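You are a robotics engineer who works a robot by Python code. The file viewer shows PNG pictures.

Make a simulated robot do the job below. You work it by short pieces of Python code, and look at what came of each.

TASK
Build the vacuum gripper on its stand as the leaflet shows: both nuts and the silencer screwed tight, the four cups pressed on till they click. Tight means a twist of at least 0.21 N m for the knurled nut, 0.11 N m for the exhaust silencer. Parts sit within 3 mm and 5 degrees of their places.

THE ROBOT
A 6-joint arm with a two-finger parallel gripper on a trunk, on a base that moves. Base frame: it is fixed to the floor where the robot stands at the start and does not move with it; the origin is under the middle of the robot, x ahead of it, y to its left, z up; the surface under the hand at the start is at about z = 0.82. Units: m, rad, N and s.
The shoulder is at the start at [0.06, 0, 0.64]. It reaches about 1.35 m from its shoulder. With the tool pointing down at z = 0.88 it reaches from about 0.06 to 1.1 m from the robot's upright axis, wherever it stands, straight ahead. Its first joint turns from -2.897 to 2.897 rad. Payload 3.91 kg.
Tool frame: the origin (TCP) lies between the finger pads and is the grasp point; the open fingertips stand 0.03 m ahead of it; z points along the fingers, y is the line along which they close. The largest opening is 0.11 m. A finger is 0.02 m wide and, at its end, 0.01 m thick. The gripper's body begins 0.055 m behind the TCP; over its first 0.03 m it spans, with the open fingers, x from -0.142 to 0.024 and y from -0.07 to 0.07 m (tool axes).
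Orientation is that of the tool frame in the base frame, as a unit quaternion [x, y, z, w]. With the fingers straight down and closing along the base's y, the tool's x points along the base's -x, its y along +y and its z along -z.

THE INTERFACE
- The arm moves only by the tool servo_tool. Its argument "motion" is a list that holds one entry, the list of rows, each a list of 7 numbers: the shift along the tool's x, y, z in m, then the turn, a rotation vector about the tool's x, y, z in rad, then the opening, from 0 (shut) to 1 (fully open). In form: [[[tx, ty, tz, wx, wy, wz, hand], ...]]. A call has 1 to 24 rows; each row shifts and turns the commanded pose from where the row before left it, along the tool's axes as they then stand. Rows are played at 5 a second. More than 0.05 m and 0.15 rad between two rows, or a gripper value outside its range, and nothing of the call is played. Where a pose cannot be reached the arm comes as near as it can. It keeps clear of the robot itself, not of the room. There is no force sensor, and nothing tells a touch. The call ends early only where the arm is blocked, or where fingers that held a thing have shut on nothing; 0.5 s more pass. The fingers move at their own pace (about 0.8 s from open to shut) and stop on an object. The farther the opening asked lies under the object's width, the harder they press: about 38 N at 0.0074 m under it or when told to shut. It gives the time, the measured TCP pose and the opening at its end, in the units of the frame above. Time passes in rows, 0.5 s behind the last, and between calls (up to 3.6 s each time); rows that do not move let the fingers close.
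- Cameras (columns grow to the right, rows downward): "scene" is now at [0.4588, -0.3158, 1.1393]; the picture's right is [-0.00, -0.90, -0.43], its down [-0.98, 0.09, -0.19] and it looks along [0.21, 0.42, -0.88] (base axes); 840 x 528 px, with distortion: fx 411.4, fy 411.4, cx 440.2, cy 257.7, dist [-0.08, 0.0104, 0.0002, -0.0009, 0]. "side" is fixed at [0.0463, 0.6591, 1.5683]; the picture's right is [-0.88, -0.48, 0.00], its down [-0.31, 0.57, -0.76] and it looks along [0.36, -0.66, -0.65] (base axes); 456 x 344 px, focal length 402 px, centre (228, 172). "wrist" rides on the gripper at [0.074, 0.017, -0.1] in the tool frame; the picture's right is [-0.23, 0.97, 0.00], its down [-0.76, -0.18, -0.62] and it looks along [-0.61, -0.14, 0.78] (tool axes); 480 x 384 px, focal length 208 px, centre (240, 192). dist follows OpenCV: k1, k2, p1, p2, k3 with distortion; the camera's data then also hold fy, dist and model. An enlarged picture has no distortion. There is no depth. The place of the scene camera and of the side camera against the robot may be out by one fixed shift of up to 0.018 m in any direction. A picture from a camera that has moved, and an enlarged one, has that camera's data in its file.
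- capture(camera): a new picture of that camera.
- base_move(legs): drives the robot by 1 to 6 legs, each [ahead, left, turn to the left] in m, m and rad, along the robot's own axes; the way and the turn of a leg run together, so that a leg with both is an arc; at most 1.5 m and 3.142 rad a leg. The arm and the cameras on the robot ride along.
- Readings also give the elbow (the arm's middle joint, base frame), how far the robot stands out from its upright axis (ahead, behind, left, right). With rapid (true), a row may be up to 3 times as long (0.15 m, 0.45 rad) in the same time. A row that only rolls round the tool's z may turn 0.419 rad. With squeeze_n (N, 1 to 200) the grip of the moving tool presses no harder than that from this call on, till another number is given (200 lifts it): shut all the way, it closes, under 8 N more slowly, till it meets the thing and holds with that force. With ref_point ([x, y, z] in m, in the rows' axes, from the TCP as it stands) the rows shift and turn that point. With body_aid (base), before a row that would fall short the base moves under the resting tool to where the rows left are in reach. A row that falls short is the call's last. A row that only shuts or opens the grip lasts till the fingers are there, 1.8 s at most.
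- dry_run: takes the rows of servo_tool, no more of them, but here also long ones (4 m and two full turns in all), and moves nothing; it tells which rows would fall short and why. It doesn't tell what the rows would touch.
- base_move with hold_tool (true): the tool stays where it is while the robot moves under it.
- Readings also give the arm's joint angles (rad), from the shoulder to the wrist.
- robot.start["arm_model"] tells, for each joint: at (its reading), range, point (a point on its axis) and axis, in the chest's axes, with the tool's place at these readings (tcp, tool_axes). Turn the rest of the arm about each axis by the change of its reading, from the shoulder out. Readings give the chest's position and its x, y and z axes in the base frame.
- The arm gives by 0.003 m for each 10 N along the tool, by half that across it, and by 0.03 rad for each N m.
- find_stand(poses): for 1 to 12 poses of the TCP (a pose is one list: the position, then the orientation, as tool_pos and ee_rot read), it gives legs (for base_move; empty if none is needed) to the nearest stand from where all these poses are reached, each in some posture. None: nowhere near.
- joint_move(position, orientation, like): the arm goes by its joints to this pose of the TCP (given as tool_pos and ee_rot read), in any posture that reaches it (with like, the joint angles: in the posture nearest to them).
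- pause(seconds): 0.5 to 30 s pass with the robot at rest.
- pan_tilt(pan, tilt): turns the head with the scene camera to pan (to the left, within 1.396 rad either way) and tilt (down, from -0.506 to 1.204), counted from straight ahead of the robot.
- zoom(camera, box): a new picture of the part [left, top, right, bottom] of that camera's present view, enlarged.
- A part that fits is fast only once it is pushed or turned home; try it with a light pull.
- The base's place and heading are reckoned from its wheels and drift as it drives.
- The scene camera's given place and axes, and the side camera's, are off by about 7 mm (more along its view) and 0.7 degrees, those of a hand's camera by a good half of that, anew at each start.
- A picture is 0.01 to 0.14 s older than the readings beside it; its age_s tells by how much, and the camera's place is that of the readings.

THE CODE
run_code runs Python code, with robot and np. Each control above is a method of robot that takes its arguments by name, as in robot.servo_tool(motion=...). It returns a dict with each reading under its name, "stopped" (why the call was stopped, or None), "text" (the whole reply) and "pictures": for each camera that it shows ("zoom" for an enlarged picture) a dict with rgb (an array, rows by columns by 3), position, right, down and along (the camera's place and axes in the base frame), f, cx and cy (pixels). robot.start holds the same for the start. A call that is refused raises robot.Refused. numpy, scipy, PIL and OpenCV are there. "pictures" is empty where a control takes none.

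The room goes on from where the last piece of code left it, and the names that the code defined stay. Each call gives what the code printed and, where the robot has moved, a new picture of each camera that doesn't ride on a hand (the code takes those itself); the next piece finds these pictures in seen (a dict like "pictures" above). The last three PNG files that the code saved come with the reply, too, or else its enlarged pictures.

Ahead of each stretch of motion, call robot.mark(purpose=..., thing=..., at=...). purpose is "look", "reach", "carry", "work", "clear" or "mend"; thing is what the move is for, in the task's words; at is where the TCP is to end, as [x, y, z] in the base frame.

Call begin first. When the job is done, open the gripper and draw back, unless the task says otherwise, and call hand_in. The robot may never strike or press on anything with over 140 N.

Request:
begin()

```text
The code runs in /workdir/runs/start0.
time: 0.0
tool_pos: [0.3246, -0.3615, 1.1069]
ee_rot: [0.001, 1.0, 0.0, 0.001]
width: 0.1102
joint angles: [0.942, -0.239, 0.0, 1.737, 0.002, 1.644, -0.942]
elbow: [0.0018, 0.0761, 1.2256]
robot x, y, heading: [-0.0022, -0.0019, 0.001]
stands out: [0.469, 0.305, 0.305, 0.432]
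chest position: [0.0609, -0.0009, 0.6398]
chest axes: [[1.0, 0.0, -0.0015], [0.0, 1.0, 0.0007], [0.0015, -0.0007, 1.0]]
head pan, tilt: [0.442, -0.215]
at 0 s; pictures: scene, side
```

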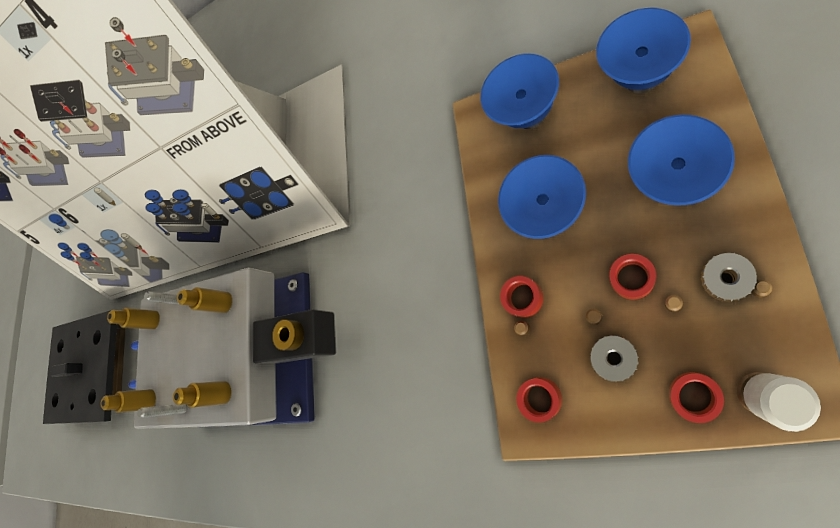

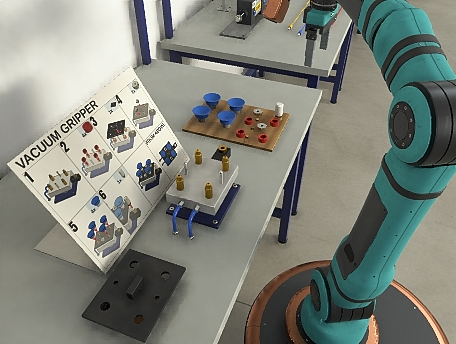

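```python
print(robot.start['text'])
print(robot.start.keys())
print(robot.start['arm_model'])
for k,v in robot.start['pictures'].items():
    print(k,{a:b for a,b in v.items() if a!='rgb'})
from PIL import Image
r=robot.zoom(camera='side',box=[0,60,200,280]); Image.fromarray(r['pictures']['zoom']['rgb']).save('a.png')
print(r['text'])
r=robot.capture(camera='wrist'); Image.fromarray(r['pictures']['wrist']['rgb']).save('b.png')
print({a:b for a,b in r['pictures']['wrist'].items() if a!='rgb'})
```

```text
time: 0.0
tool_pos: [0.3246, -0.3615, 1.1069]
ee_rot: [0.001, 1.0, 0.0, 0.001]
width: 0.1102
joint angles: [0.942, -0.239, 0.0, 1.737, 0.002, 1.644, -0.942]
elbow: [0.0018, 0.0761, 1.2256]
robot x, y, heading: [-0.0022, -0.0019, 0.001]
stands out: [0.469, 0.305, 0.305, 0.432]
chest position: [0.0609, -0.0009, 0.6398]
chest axes: [[1.0, 0.0, -0.0015], [0.0, 1.0, 0.0007], [0.0015, -0.0007, 1.0]]
head pan, tilt: [0.442, -0.215]
dict_keys(['stopped', 'text', 'time', 'tool_pos', 'ee_rot', 'width', 'joint angles', 'elbow', 'robot x, y, heading', 'stands out', 'chest position', 'chest axes', 'head pan, tilt', 'pictures', 'arm_model'])
{'at': [0.94213, -0.23963, 0.0, 1.73678, 0.00087, 1.64358, -0.94178], 'range': [[-2.86234, 2.86234], [-1.46608, 2.05949], [0.0, 0.0], [0.03491, 2.56563], [-2.86234, 2.86234], [-2.00713, 2.00713], [-3.00197, 3.00197]], 'point': [[-0.0007, 0.0004, -0.1494], [-0.0009, 0.0005, 0.0006], [-0.026, 0.0347, 0.1733], [-0.0581, 0.0784, 0.5873], [0.0425, -0.0601, 0.6466], [0.2606, -0.3602, 0.6745], [0.2608, -0.3603, 0.6045]], 'axis': [[0.0015, -0.0007, -1.0], [0.8088, 0.5881, 0.0008], [0.0, 0.0, 0.0], [0.8088, 0.5881, 0.0008], [0.5863, -0.8066, 0.075], [0.8088, 0.5881, 0.0017], [0.0027, -0.0009, -1.0]], 'slides': [False, False, False, False, False, False, False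], 'tcp': [0.2612, -0.3604, 0.4695], 'tool_axes': [[-1.0, 0.0003, -0.0027], [0.0003, 1.0, -0.0009], [0.0027, -0.0009, -1.0]]}
scene {'position': array([ 0.4588, -0.3158,  1.1393]), 'right': array([-3.000e-04, -9.035e-01, -4.286e-01]), 'down': array([-0.9769,  0.0919, -0.193 ]), 'along': array([ 0.2138,  0.4186, -0.8827]), 'f': 411.4, 'cx': 440.2, 'cy': 257.7, 'fy': 411.4, 'dist': array([-0.08  ,  0.0104,  0.0002, -0.0009,  0.    ]), 'model': 'radial', 'age_s': 0.123}
wrist {'position': array([ 0.2516, -0.3446,  1.2071]), 'right': array([0.2283, 0.9736, 0.0015]), 'down': array([ 0.7621, -0.1796,  0.6221]), 'along': array([ 0.6059, -0.1408, -0.783 ]), 'f': 207.9, 'cx': 240.0, 'cy': 192.0, 'age_s': 0.091}
side {'position': array([0.0463, 0.6591, 1.5683]), 'right': array([-0.8769, -0.4807,  0.    ]), 'down': array([-0.3141,  0.5731, -0.7569]), 'along': array([ 0.3638, -0.6638, -0.6535]), 'f': 402.4, 'cx': 228.0, 'cy': 172.0, 'age_s': 0.109}
1.56 times; it has an f, cx and cy of its own
{'position': array([ 0.2516, -0.3446,  1.2071]), 'right': array([0.2283, 0.9736, 0.0015]), 'down': array([ 0.7621, -0.1796,  0.6221]), 'along': array([ 0.6059, -0.1408, -0.783 ]), 'f': 207.9, 'cx': 240.0, 'cy': 192.0, 'age_s': 0.091}
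at 0 s; pictures: a.png, b.png
```

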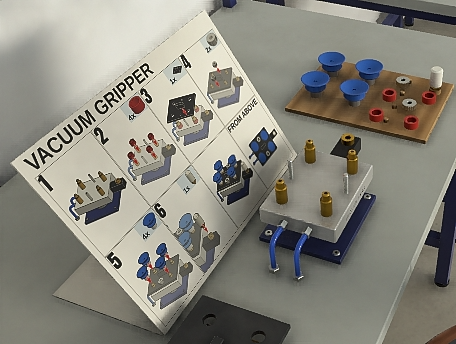

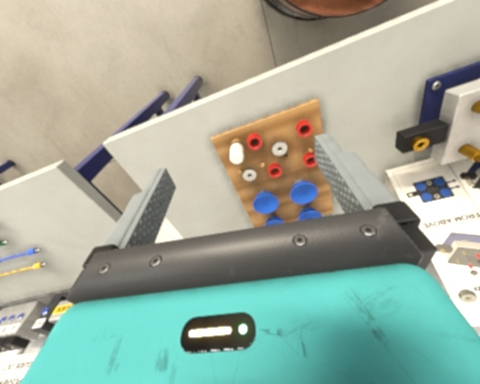

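```python
import cv2
def Z(cam,box,name=None,scale=1):
    r=robot.zoom(camera=cam,box=box); p=r['pictures']['zoom']
    if name:
        im=Image.fromarray(p['rgb'])
        if scale!=1: im=im.resize((int(im.width*scale),int(im.height*scale)),Image.LANCZOS)
        im.save(name)
    return p
p=Z('side',[15,140,105,215],'a.png',2)
p=Z('side',[55,115,140,180],'b.png',2)
p=Z('side',[90,75,175,150],'c.png',2)
print(p['rgb'].shape)
```

```text
(344, 456, 3)
at 0 s; pictures: a.png, b.png, c.png
```

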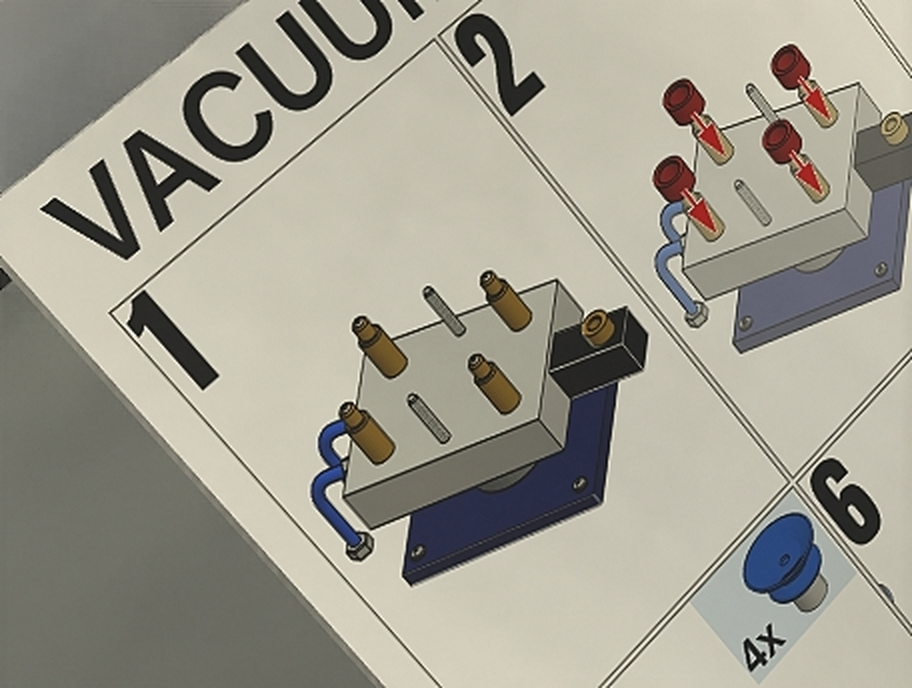

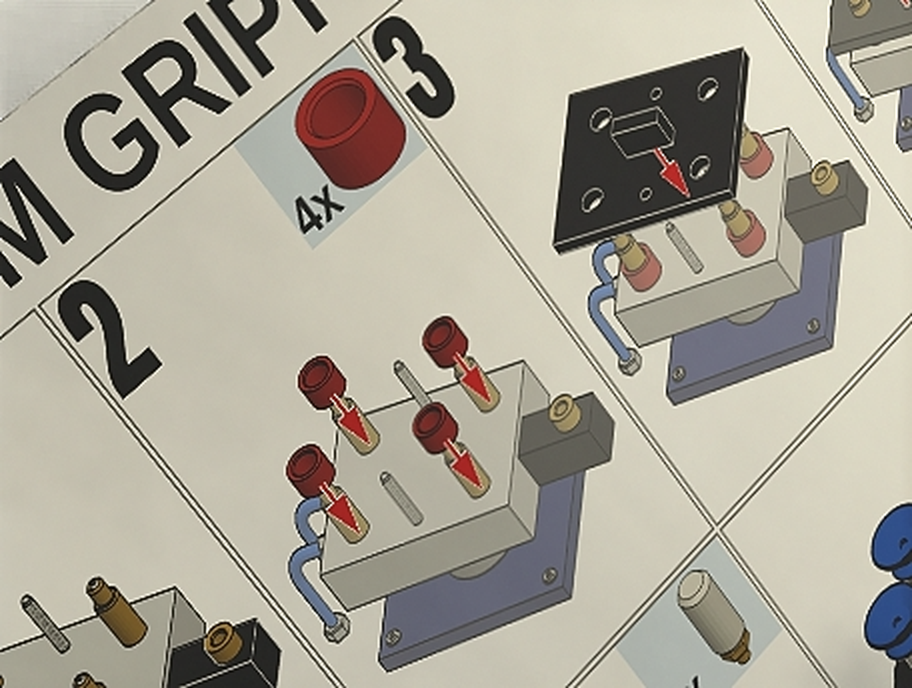

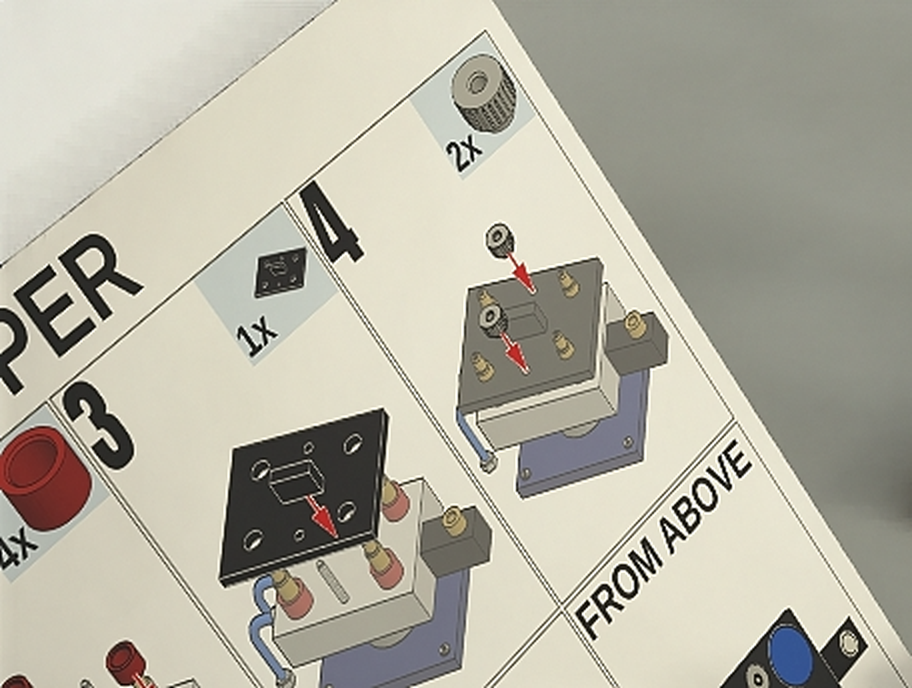

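```python
p=Z('side',[65,185,155,260],'a.png',2)
p=Z('side',[110,130,200,205],'b.png',2)
p=Z('scene',[0,0,360,300],'c.png',1.5)
print(p['rgb'].shape)
```

```text
(526, 840, 3)
at 0 s; pictures: a.png, b.png, c.png
```

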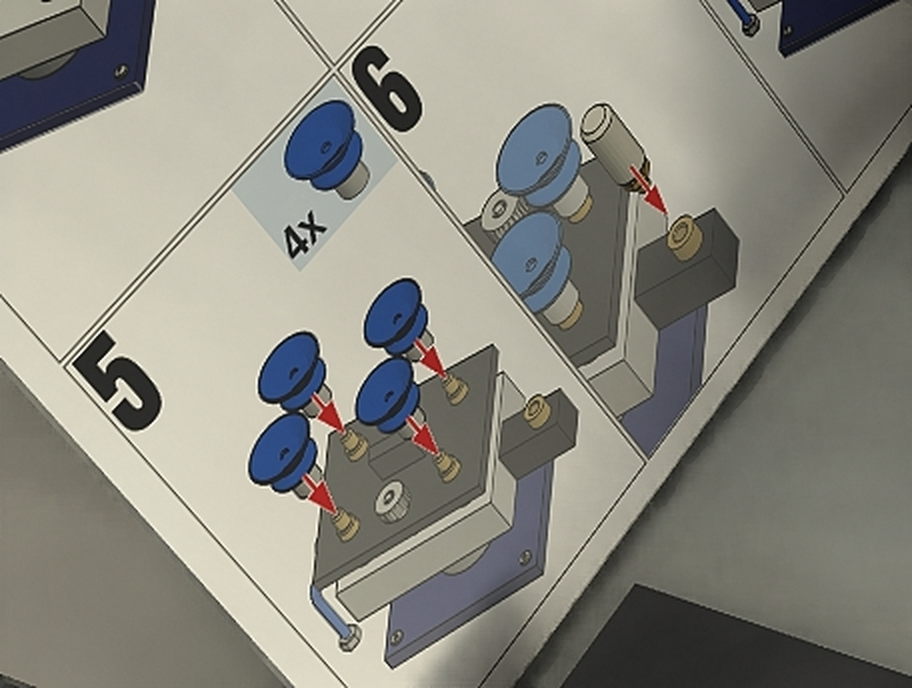

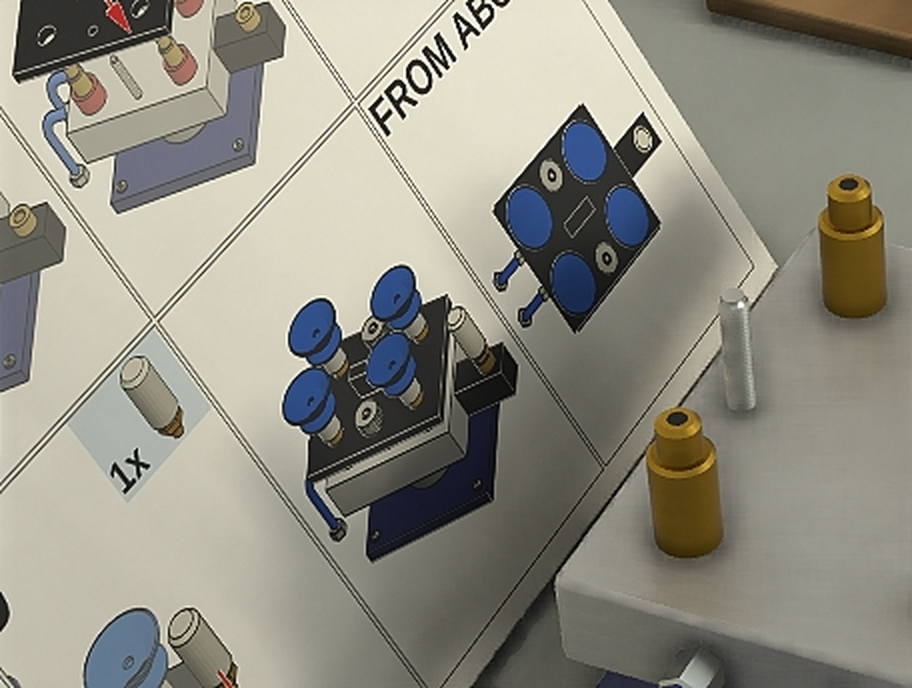

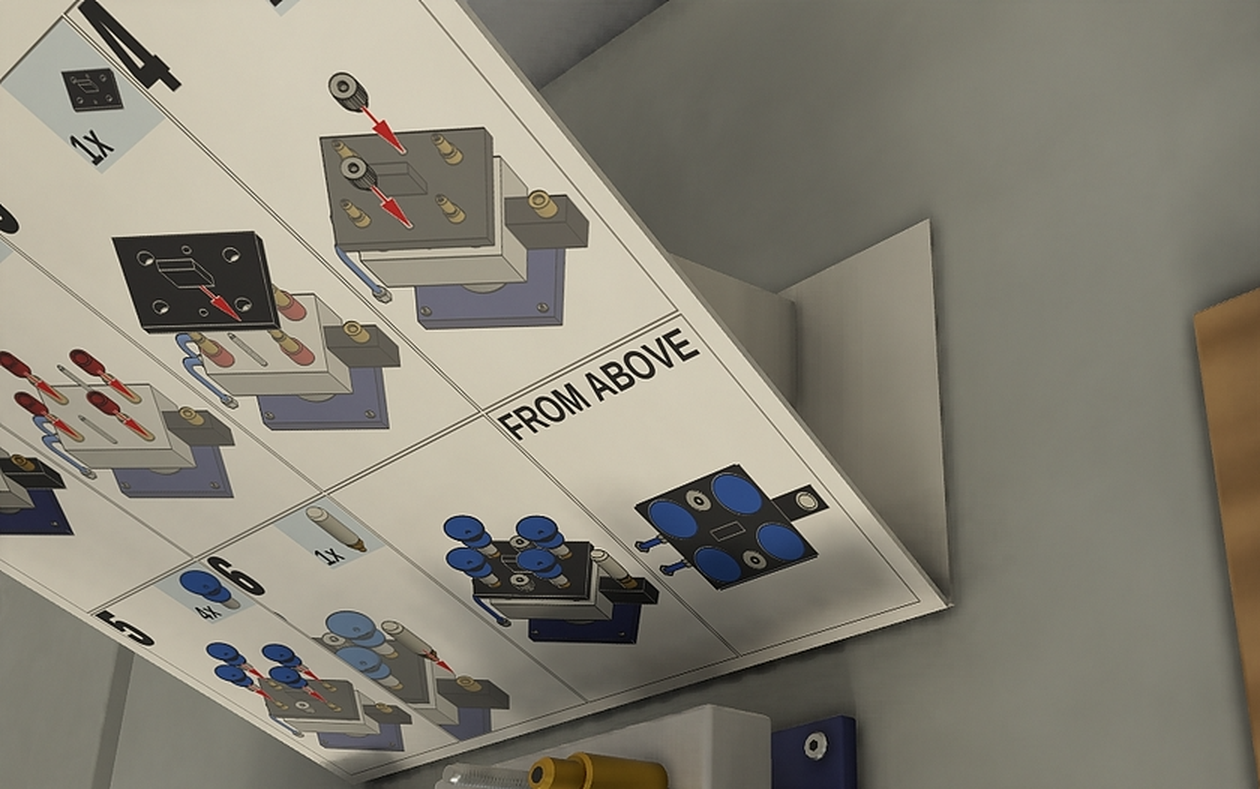

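```python
p=Z('side',[220,0,380,110],'a.png',2)
p=Z('side',[175,80,295,160],'b.png',2)
p=Z('side',[150,135,260,245],'c.png',2)
```

```text
at 0 s; pictures: a.png, b.png, c.png
```

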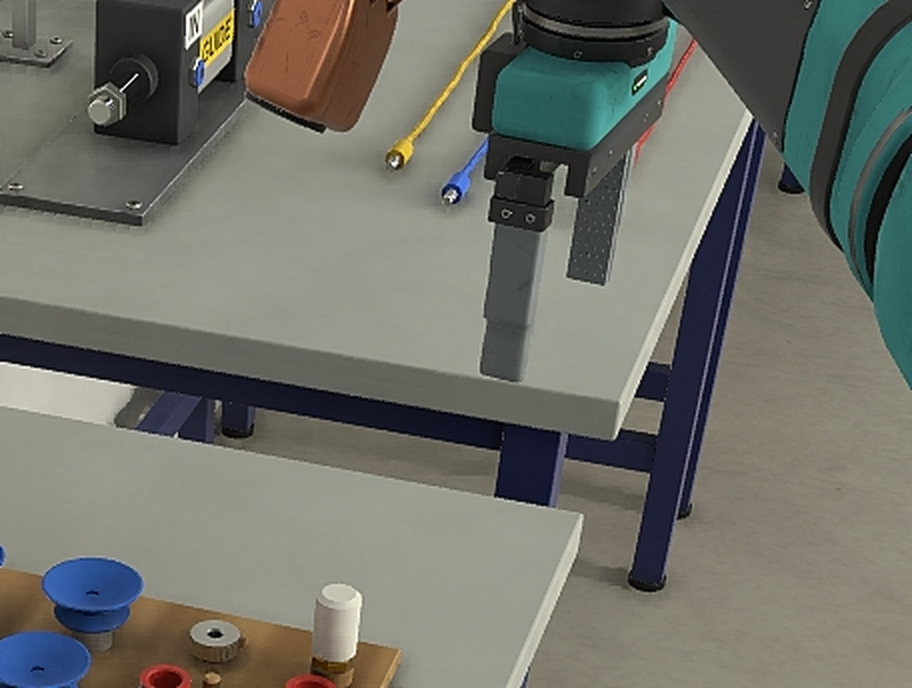

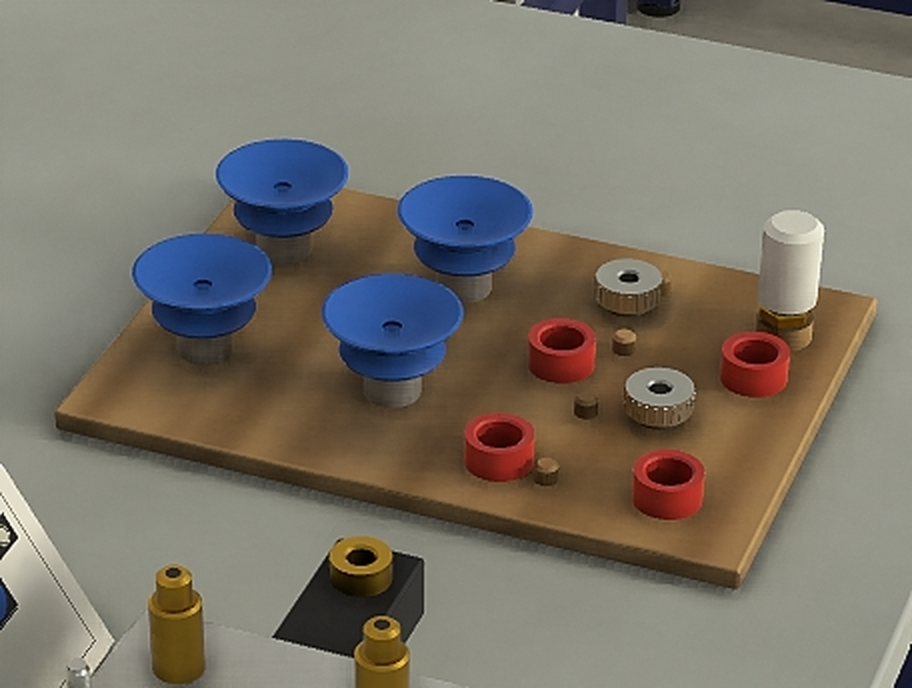

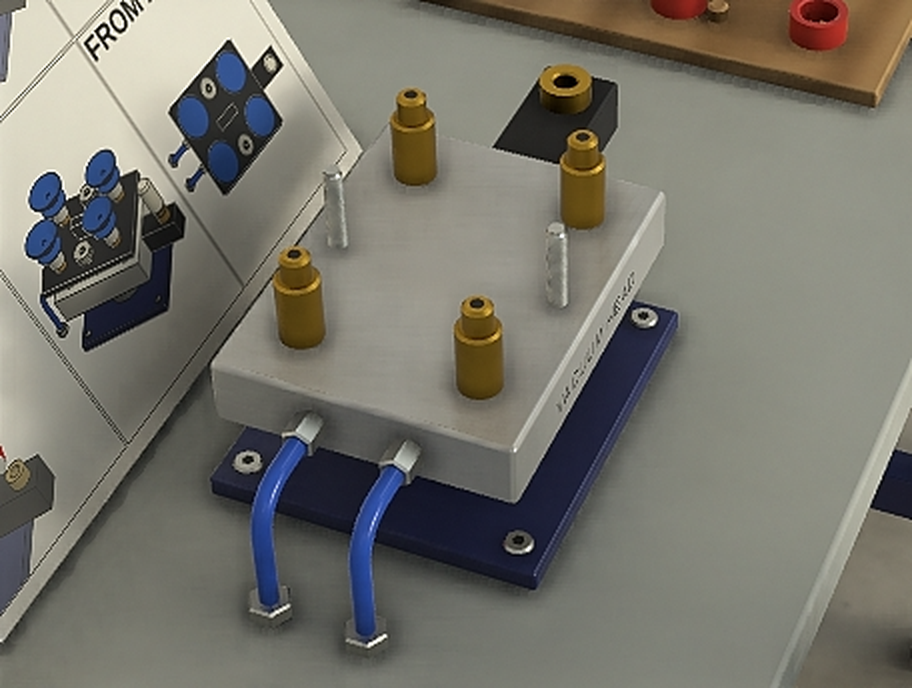

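```python
S0a=Z('scene',[30,250,350,450],'a.png',1.5)
S0b=Z('scene',[480,235,840,460],'b.png',1.5)
S0c=Z('scene',[420,0,820,250],'c.png',1.5)
for p in (S0a,S0b,S0c): print({a:b for a,b in p.items() if a!='rgb'}, p['rgb'].shape)
```

```text
{'position': array([ 0.4588, -0.3158,  1.1393]), 'right': array([-3.000e-04, -9.035e-01, -4.286e-01]), 'down': array([-0.9769,  0.0919, -0.193 ]), 'along': array([ 0.2138,  0.4186, -0.8827]), 'f': 957.0, 'cx': 1050.5, 'cy': 26.3, 'age_s': 0.123} (526, 840, 3)
{'position': array([ 0.4588, -0.3158,  1.1393]), 'right': array([-3.000e-04, -9.035e-01, -4.286e-01]), 'down': array([-0.9769,  0.0919, -0.193 ]), 'along': array([ 0.2138,  0.4186, -0.8827]), 'f': 857.5, 'cx': -83.1, 'cy': 55.4, 'age_s': 0.123} (526, 840, 3)
{'position': array([ 0.4588, -0.3158,  1.1393]), 'right': array([-3.000e-04, -9.035e-01, -4.286e-01]), 'down': array([-0.9769,  0.0919, -0.193 ]), 'along': array([ 0.2138,  0.4186, -0.8827]), 'f': 775.2, 'cx': 40.9, 'cy': 540.2, 'age_s': 0.123} (526, 840, 3)
at 0 s; pictures: a.png, b.png, c.png
```

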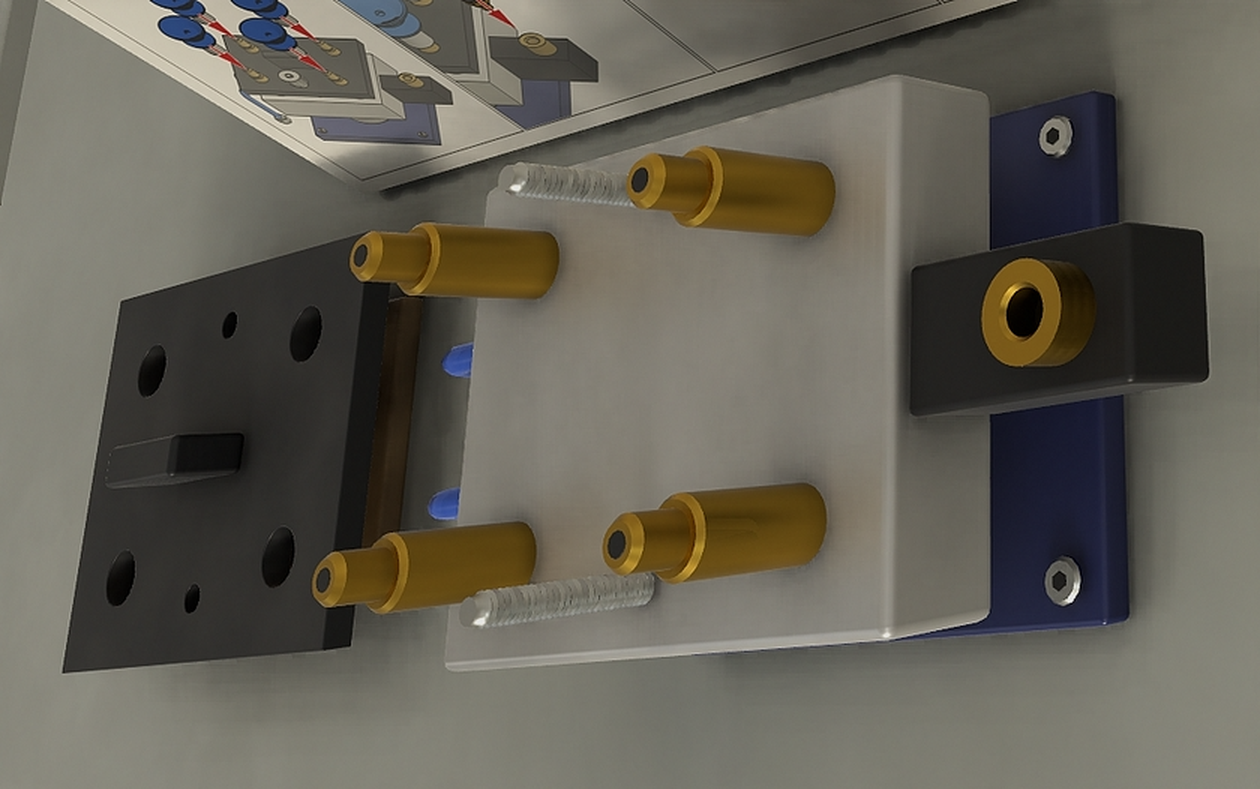

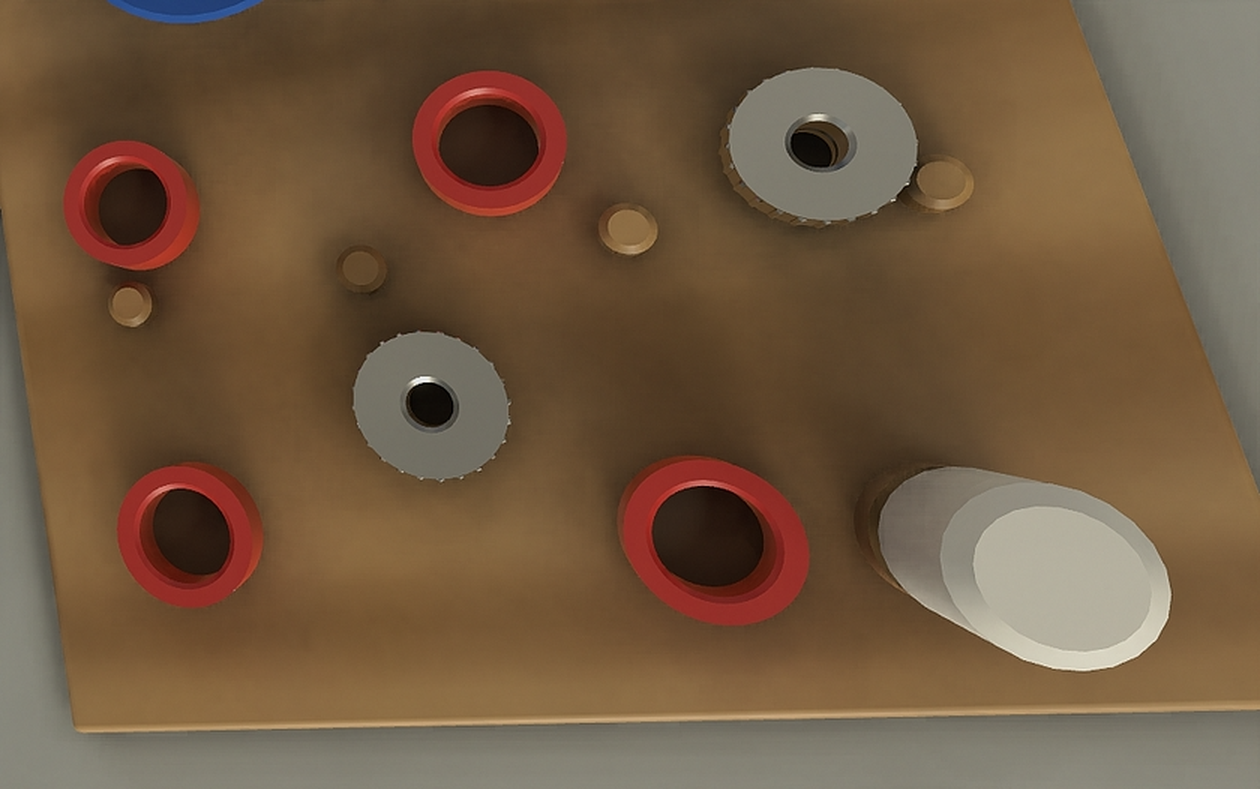

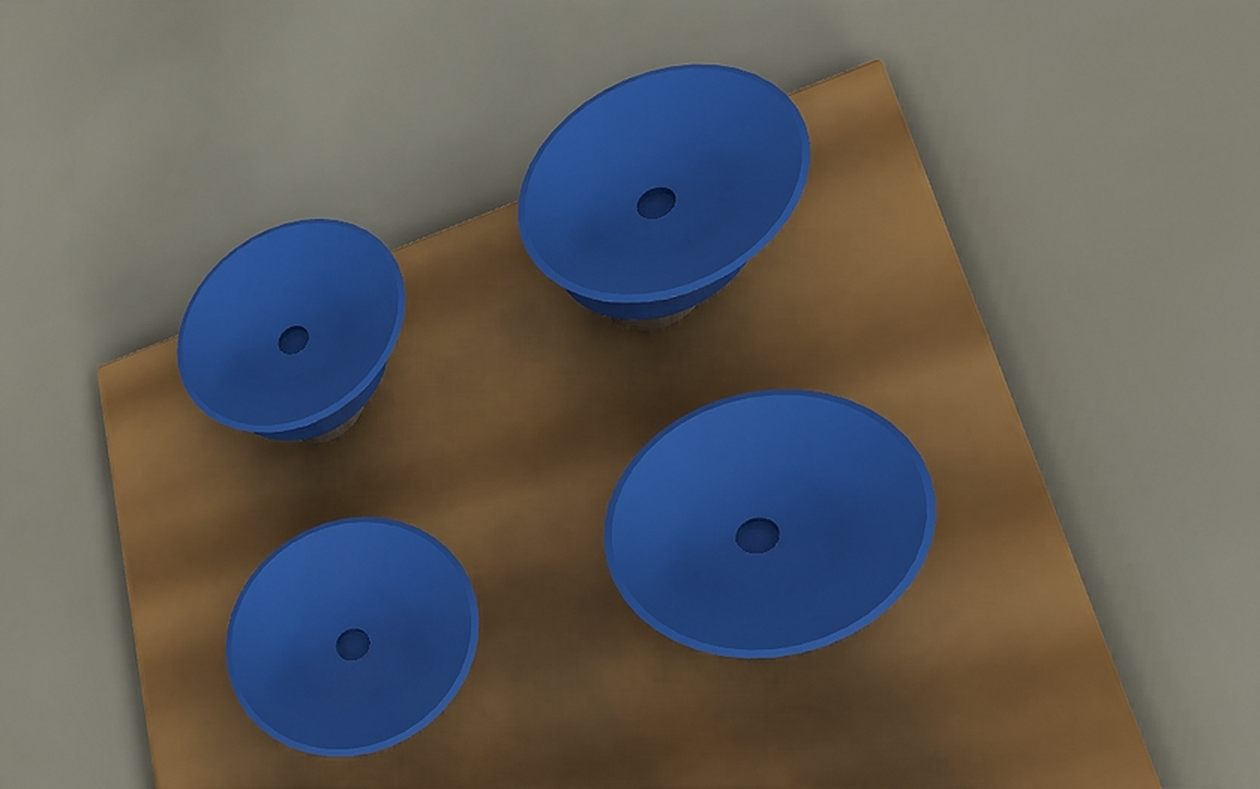

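```python
p=Z('side',[70,240,200,344],'a.png',2)
p=Z('side',[250,0,350,60],'b.png',2)
p=Z('side',[200,0,456,344],'c.png',2)
print({a:b for a,b in p.items() if a!='rgb'})
import os; print(os.listdir('.'))
```

```text
{'position': array([0.0463, 0.6591, 1.5683]), 'right': array([-0.8769, -0.4807,  0.    ]), 'down': array([-0.3141,  0.5731, -0.7569]), 'along': array([ 0.3638, -0.6638, -0.6535]), 'f': 402.4, 'cx': 228.0, 'cy': 172.0, 'age_s': 0.109}
['now.json', '.link', '.new', 'a.png', '.mark', 'c.png', '.shown', 'printed.txt', 'pics', 'b.png']
at 0 s; pictures: a.png, b.png, c.png
```

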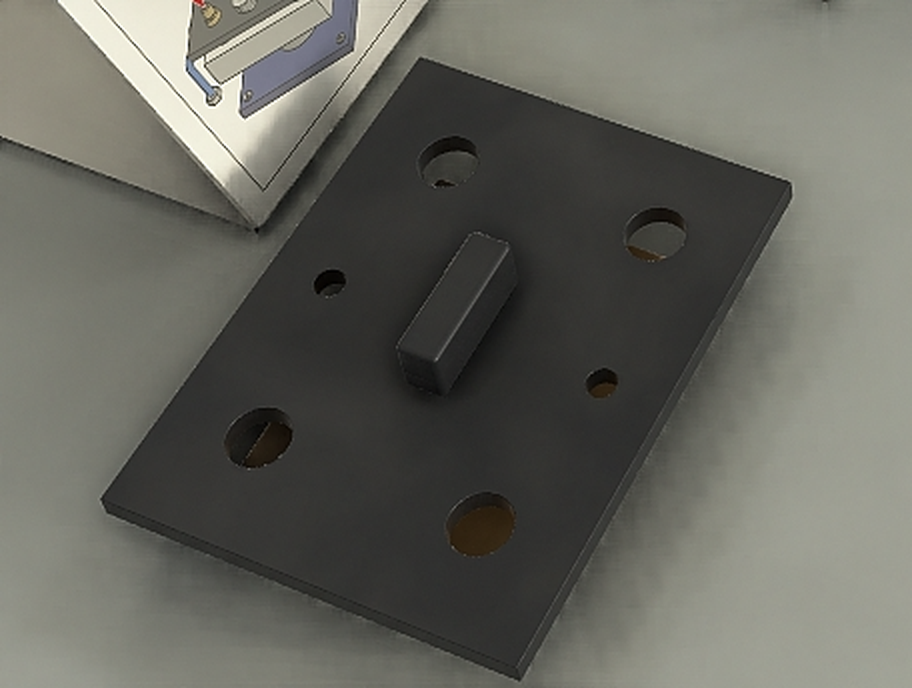

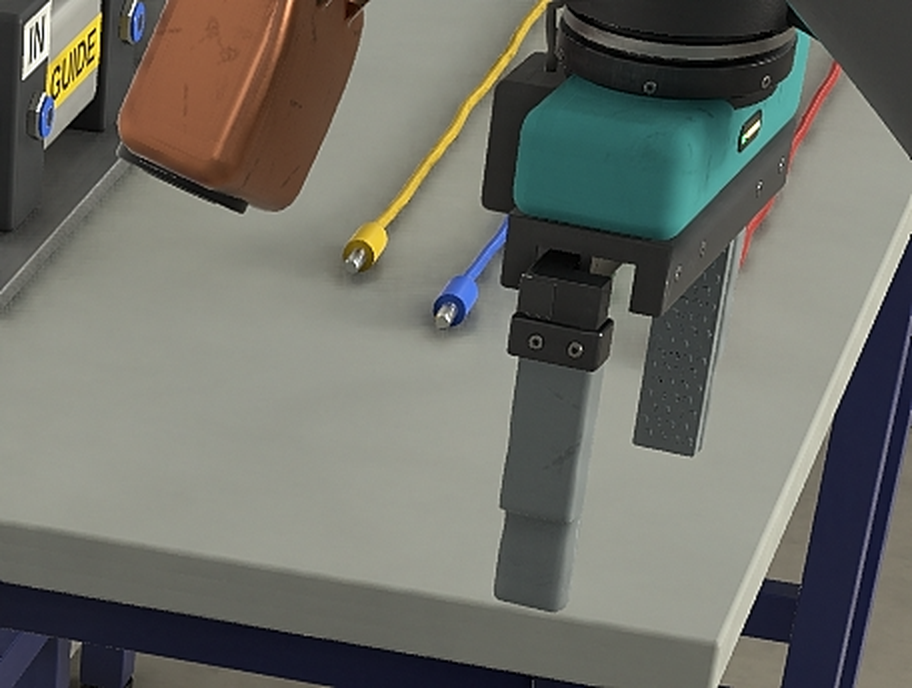

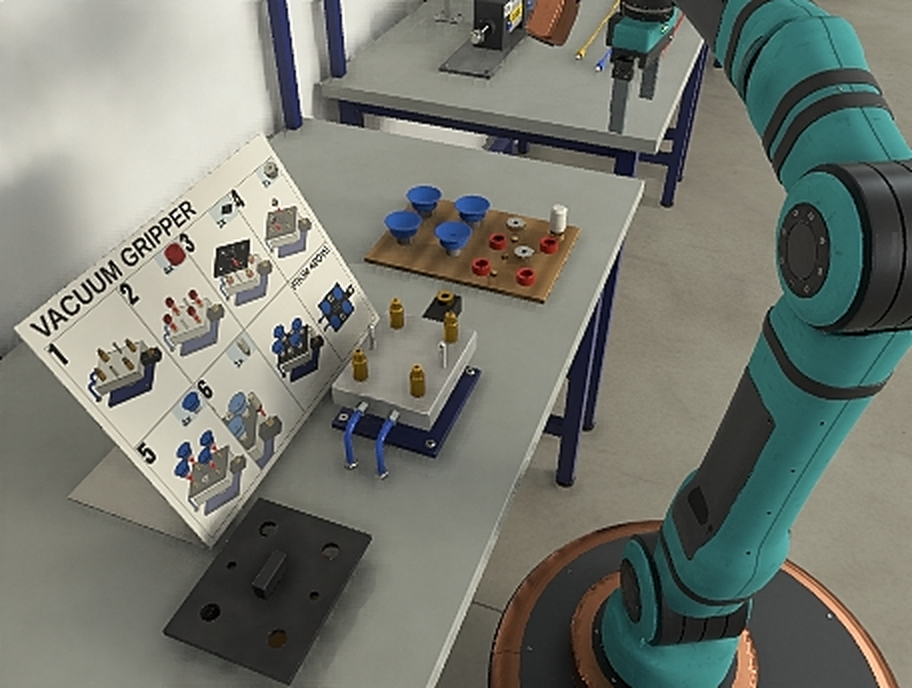

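```python
from scipy.spatial.transform import Rotation as Rot
from scipy.optimize import least_squares
np.set_printoptions(precision=4,suppress=True,linewidth=160)
def camR(p): 
    M=np.array([p['right'],p['down'],p['along']]).T
    U,_,Vt=np.linalg.svd(M); return U@Vt
def ray(p,u,v):
    if 'dist' in p and p.get('dist') is not None:
        K=np.array([[p['f'],0,p['cx']],[0,p.get('fy',p['f']),p['cy']],[0,0,1]])
        x,y=cv2.undistortPoints(np.array([[[u,v]]],float),K,np.array(p['dist']))[0,0]
    else: x,y=(u-p['cx'])/p['f'],(v-p['cy'])/p['f']
    d=camR(p)@np.array([x,y,1.]); return np.array(p['position'],float),d/np.linalg.norm(d)
def proj(p,X):
    X=np.atleast_2d(X); c=(X-p['position'])@camR(p)
    if 'dist' in p and p.get('dist') is not None:
        K=np.array([[p['f'],0,p['cx']],[0,p.get('fy',p['f']),p['cy']],[0,0,1]])
        return cv2.projectPoints(c,np.zeros(3),np.zeros(3),K,np.array(p['dist']))[0][:,0]
    return np.c_[c[:,0]/c[:,2]*p['f']+p['cx'],c[:,1]/c[:,2]*p['f']+p['cy']]
def tri(rays):
    A=np.zeros((3,3));b=np.zeros(3)
    for o,d in rays:
        M=np.eye(3)-np.outer(d,d);A+=M;b+=M@o
    X=np.linalg.solve(A,b)
    return X,[float(np.linalg.norm(np.cross(X-o,d))) for o,d in rays]
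def onz(p,u,v,z):
    o,d=ray(p,u,v); return o+d*(z-o[2])/d[2]
D0b=Z('side',[175,80,295,160]); D0c=Z('side',[150,135,260,245]); D0p=Z('side',[70,240,200,344])
S0=robot.start['pictures']['scene']; D0=robot.start['pictures']['side']
pts={'postFR':(S0a,(639,179),D0c,(412,94)),'postNR':(S0a,(617,545),D0c,(583,136)),'postFL':(S0a,(360,256),D0c,(295,254)),'postNL':(S0a,(322,579),D0c,(477,303)),
'studF':(S0a,(507,179),D0c,(333,170)),'studN':(S0a,(470,610),D0c,(556,229)),'port':(S0a,(1021,311),D0c,(565,78)),
'boltNR':(S0a,(1059,580),D0c,(644,316)),
'r1':(S0b,(127,202),D0b,(499,431)),'r2':(S0b,(185,537),D0b,(669,469)),'r3':(S0b,(490,137),D0b,(562,335)),'r4':(S0b,(716,541),D0b,(756,350)),
'n1':(S0b,(430,404),D0b,(660,386)),'n2':(S0b,(821,142),D0b,(628,276)),'sil':(S0b,(1063,579),D0b,(794,221)),
'c1':(S0c,(353,644),D0b,(392,326)),'c2':(S0c,(293,339),D0b,(202,285)),'c3':(S0c,(757,535),D0b,(465,225)),'c4':(S0c,(656,202),D0b,(283,187)),
'trayNL':(S0b,(76,730),D0b,(738,573)),'trayFL':(S0c,(99,368),D0b,(56,413)),
'plNL':(S0a,(63,672),D0p,(521,668)),'plFL':(S0a,(121,301),D0p,(102,498)),'plNR':(S0a,(324,648),D0p,(792,183))}
for k,(a,ua,b,ub) in pts.items():
    X,e=tri([ray(a,ua[0]/1.5,ua[1]/1.5),ray(b,ub[0]/2,ub[1]/2)]); print(k,X,np.round(e,4))
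print('leaflet bottom R',tri([ray(S0,349,227),ray(D0,190,161)]))
print('leaflet bottom L',tri([ray(S0a,372/1.5,191/1.5),ray(D0p,257/2,229/2)]))
```

```text
postFR [ 0.4958 -0.006   0.9504] [0.0009 0.0009]
postNR [ 0.4226 -0.0155  0.9505] [0.0009 0.0009]
postFL [0.4825 0.0975 0.9504] [0.0008 0.0008]
postNL [0.4095 0.0882 0.9506] [0.0006 0.0006]
studF [0.4989 0.047  0.9478] [0.001 0.001]
studN [0.4063 0.0354 0.9476] [0.0007 0.0007]
port [ 0.4686 -0.0831  0.9167] [0.0013 0.0013]
boltNR [ 0.4036 -0.0331  0.8487] [0.0008 0.0008]
r1 [ 0.4955 -0.2442  0.8605] [0.0018 0.0018]
r2 [ 0.4254 -0.2536  0.8607] [0.0013 0.0013]
r3 [ 0.5041 -0.3176  0.8613] [0.0016 0.0016]
r4 [ 0.4294 -0.3468  0.8613] [0.001 0.001]
n1 [ 0.4524 -0.3024  0.862 ] [0.0012 0.0012]
n2 [ 0.499  -0.3706  0.8626] [0.0016 0.0016]
sil [ 0.4312 -0.3814  0.9041] [0.0009 0.0009]
c1 [ 0.5568 -0.2667  0.8778] [0.0019 0.0019]
c2 [ 0.6413 -0.2559  0.8769] [0.0023 0.0023]
c3 [ 0.5669 -0.3497  0.8784] [0.0019 0.0019]
c4 [ 0.6513 -0.3397  0.8773] [0.0023 0.0023]
trayNL [ 0.3817 -0.2243  0.8451] [0.001 0.001]
trayFL [ 0.6719 -0.1877  0.8436] [0.0023 0.0023]
plNL [0.3447 0.4257 0.868 ] [0.0005 0.0005]
plFL [0.4794 0.443  0.8679] [0.0003 0.0003]
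plNR [0.3668 0.2577 0.8673] [0.0001 0.0001]
leaflet bottom R (array([ 0.5724, -0.0747,  0.8357]), [0.0007660707246645754, 0.0007660707246646577])
leaflet bottom L (array([0.5208, 0.3399, 0.8392]), [0.0007747105918106755, 0.0007747105918106638])
at 0 s; pictures: 019_zoom.png, 020_zoom.png, 021_zoom.png
```

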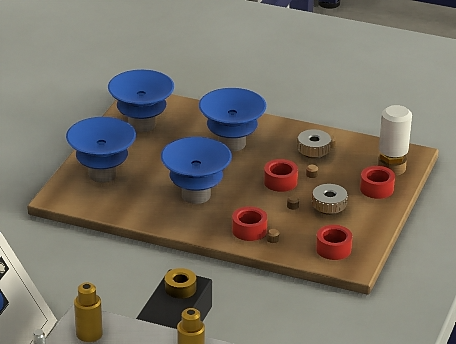

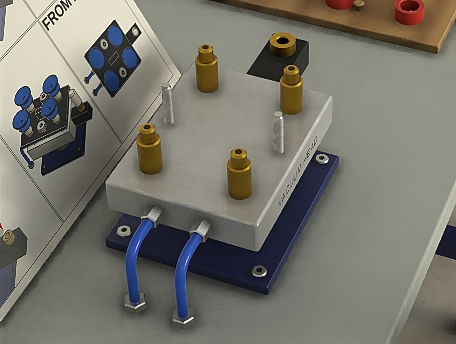

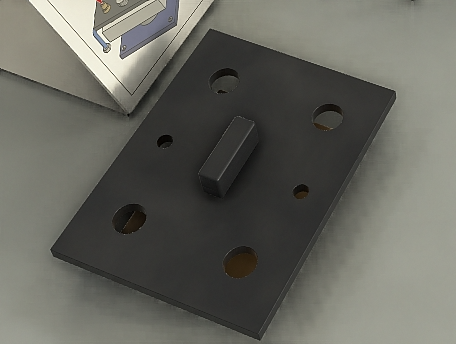

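```python
import pickle
DB=[]
STATE={'r':robot.start}
def pose_of(r): return np.array(r['tool_pos'],float),Rot.from_quat(r['ee_rot']).as_matrix()
def Z(cam,box,name=None,scale=None):
    r=robot.zoom(camera=cam,box=[int(round(b)) for b in box]); p=dict(r['pictures']['zoom'])
    p['cam']=cam; p['tp'],p['tR']=pose_of(STATE['r']); p['head']=STATE['r']['head pan, tilt']; p['w']=STATE['r']['width']; p['id']=len(DB); p['st']=STATE.get('n',0); DB.append(p)
    if name: save(p,name,scale)
    return p
def C(cam,name=None,scale=None):
    r=robot.capture(camera=cam); p=dict(r['pictures'][cam])
    p['cam']=cam; p['tp'],p['tR']=pose_of(STATE['r']); p['head']=STATE['r']['head pan, tilt']; p['w']=STATE['r']['width']; p['id']=len(DB); p['st']=STATE.get('n',0); DB.append(p)
    if name: save(p,name,scale)
    return p
def save(p,name,scale=None):
    if scale is None: scale={'scene':1.5}.get(p['cam'],2)
    im=Image.fromarray(p['rgb'])
    if scale!=1: im=im.resize((int(im.width*scale),int(im.height*scale)),Image.LANCZOS)
    im.save(name)
r=robot.capture(camera='wrist'); print(r.keys()); print(r['text'])
W0a=Z('wrist',[225,110,325,190],'a.png'); W0b=Z('wrist',[290,120,440,240],'b.png'); W0c=Z('wrist',[70,155,220,275],'c.png')
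for p in (W0a,W0b,W0c): print({a:b for a,b in p.items() if a not in('rgb','tR')})
```

```text
dict_keys(['stopped', 'text', 'taken', 'pictures'])
taken
{'position': array([ 0.2516, -0.3446,  1.2071]), 'right': array([0.2283, 0.9736, 0.0015]), 'down': array([ 0.7621, -0.1796,  0.6221]), 'along': array([ 0.6059, -0.1408, -0.783 ]), 'f': 998.1, 'cx': 72.0, 'cy': 393.6, 'age_s': 0.091, 'cam': 'wrist', 'tp': array([ 0.3246, -0.3615,  1.1069]), 'head': [0.442, -0.215], 'w': 0.1102, 'id': 0, 'st': 0}
{'position': array([ 0.2516, -0.3446,  1.2071]), 'right': array([0.2283, 0.9736, 0.0015]), 'down': array([ 0.7621, -0.1796,  0.6221]), 'along': array([ 0.6059, -0.1408, -0.783 ]), 'f': 665.4, 'cx': -160.0, 'cy': 230.4, 'age_s': 0.091, 'cam': 'wrist', 'tp': array([ 0.3246, -0.3615,  1.1069]), 'head': [0.442, -0.215], 'w': 0.1102, 'id': 1, 'st': 0}
{'position': array([ 0.2516, -0.3446,  1.2071]), 'right': array([0.2283, 0.9736, 0.0015]), 'down': array([ 0.7621, -0.1796,  0.6221]), 'along': array([ 0.6059, -0.1408, -0.783 ]), 'f': 665.4, 'cx': 544.0, 'cy': 118.4, 'age_s': 0.091, 'cam': 'wrist', 'tp': array([ 0.3246, -0.3615,  1.1069]), 'head': [0.442, -0.215], 'w': 0.1102, 'id': 2, 'st': 0}
at 0 s; pictures: a.png, b.png, c.png
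```

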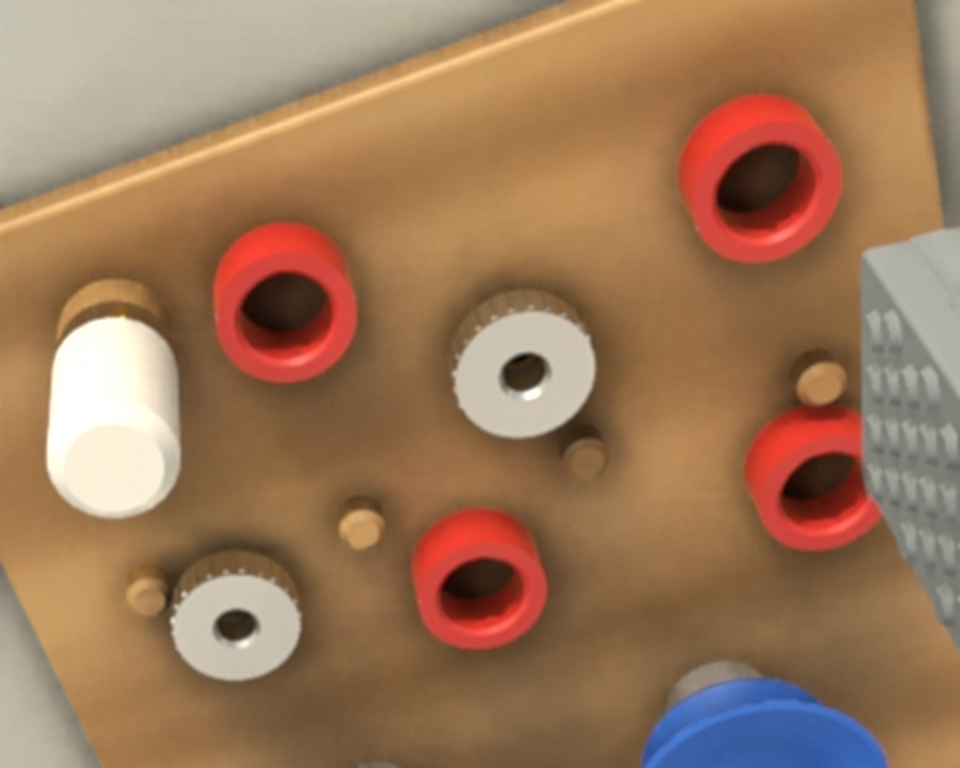

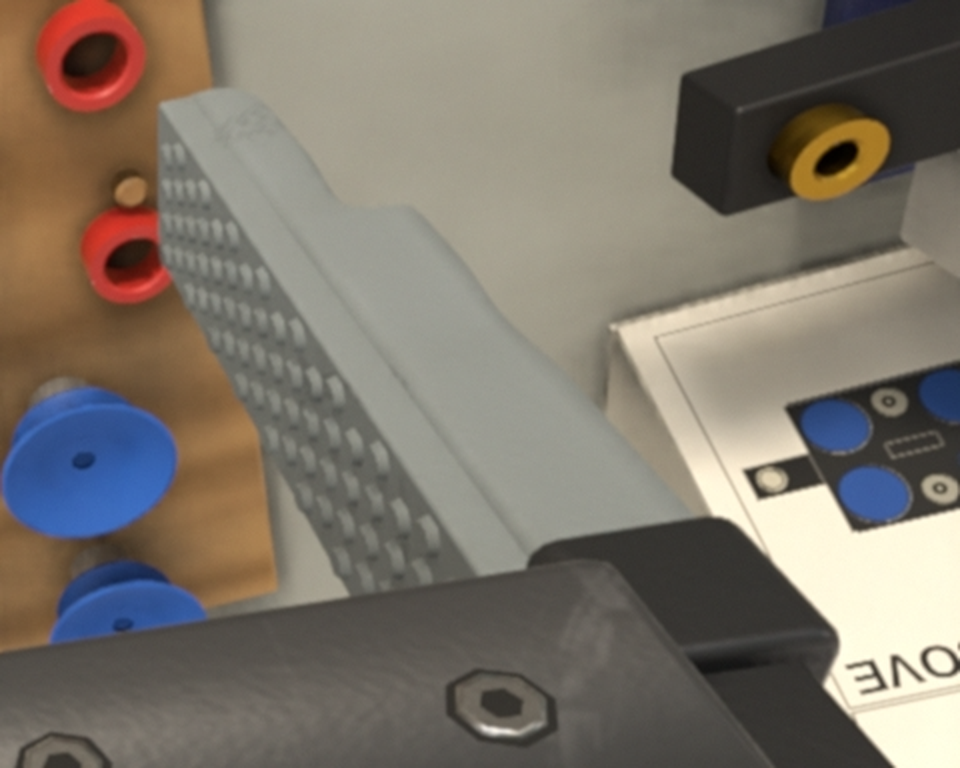

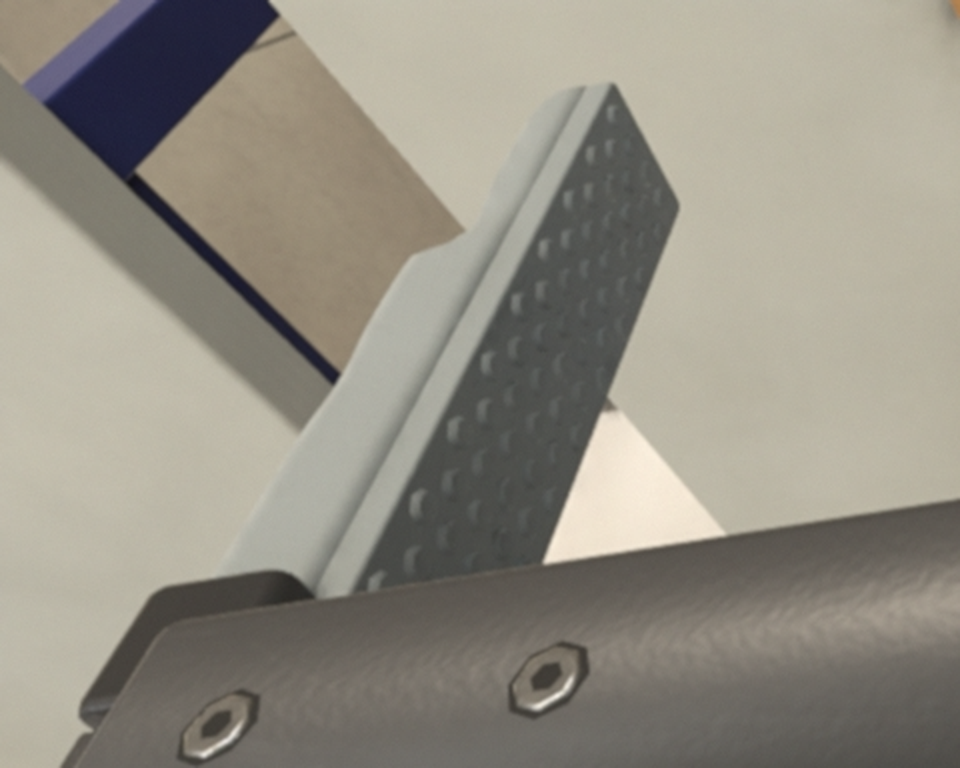

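```python
tp,tR=pose_of(robot.start)
def T2B(p,X): return np.atleast_2d(X)@p['tR'].T+p['tp']
w=0.1102/2
print(proj(W0b,T2B(W0b,[[.01,w,.03],[-.01,w,.03]]))*2, (161,104),(162,264))
print(proj(W0c,T2B(W0c,[[.01,-w,.03],[-.01,-w,.03]]))*2,(612,83),(680,206))
print('wrist in tool',tR.T@(W0a['position']-tp)); print(tR.T@camR(W0a))
print('scene in tool',tR.T@(S0['position']-tp)); print(tR.T@camR(S0))
wp={'r2':(W0a,(765,198)),'r3':(W0a,(481,594)),'r4':(W0a,(286,317)),'n1':(W0a,(525,375)),'n2':(W0a,(236,628)),'sil':(W0a,(115,469)),'port':(W0b,(839,158)),'c1':(W0b,(84,460)),'c2':(W0b,(123,625))}
for k,(p,uv) in wp.items():
    a,ua,b,ub=pts[k]
    X,_=tri([ray(a,ua[0]/1.5,ua[1]/1.5),ray(b,ub[0]/2,ub[1]/2)])
    print(k,X,onz(p,uv[0]/2,uv[1]/2,X[2]-0.015))
D0f=Z('side',[285,10,361,67],'a.png')
print(proj(D0f,T2B(D0f,[[.01,-w,.03],[-.01,-w,.03],[.01,w+.01,.03],[-.01,w+.01,.03]]))*2)
print(proj(D0,S0['position']))
```

```text
[[187.5792  68.7335]
 [186.8004 239.3257]] (161, 104) (162, 264)
[[592.7721  58.7428]
 [666.769  197.2229]] (612, 83) (680, 206)
wrist in tool [ 0.0728  0.0168 -0.1003]
[[-0.2263 -0.7637 -0.6046]
 [ 0.9741 -0.1781 -0.1396]
 [-0.0011 -0.6205  0.7842]]
scene in tool [-0.1342  0.046  -0.0321]
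[[-0.0006  0.9774 -0.2112]
 [-0.9035  0.0899  0.419 ]
 [ 0.4286  0.1911  0.8831]]
r2 [ 0.4254 -0.2536  0.8607] [ 0.4207 -0.2642  0.8457]
r3 [ 0.5041 -0.3176  0.8613] [ 0.4959 -0.3271  0.8463]
r4 [ 0.4294 -0.3468  0.8613] [ 0.4235 -0.356   0.8463]
n1 [ 0.4524 -0.3024  0.862 ] [ 0.4461 -0.3122  0.847 ]
n2 [ 0.499  -0.3706  0.8626] [ 0.4916 -0.3799  0.8476]
sil [ 0.4312 -0.3814  0.9041] [ 0.425  -0.3901  0.8891]
port [ 0.4686 -0.0831  0.9167] [ 0.4604 -0.0972  0.9017]
c1 [ 0.5568 -0.2667  0.8778] [ 0.5484 -0.2765  0.8628]
c2 [ 0.6413 -0.2559  0.8769] [ 0.6311 -0.2658  0.8619]
[[517.4007 544.499 ]
 [435.5196 526.607 ]
 [342.4041 753.9792]
 [255.5696 733.3048]]
[[267.9079  36.2372]]
at 0 s; pictures: a.png
```

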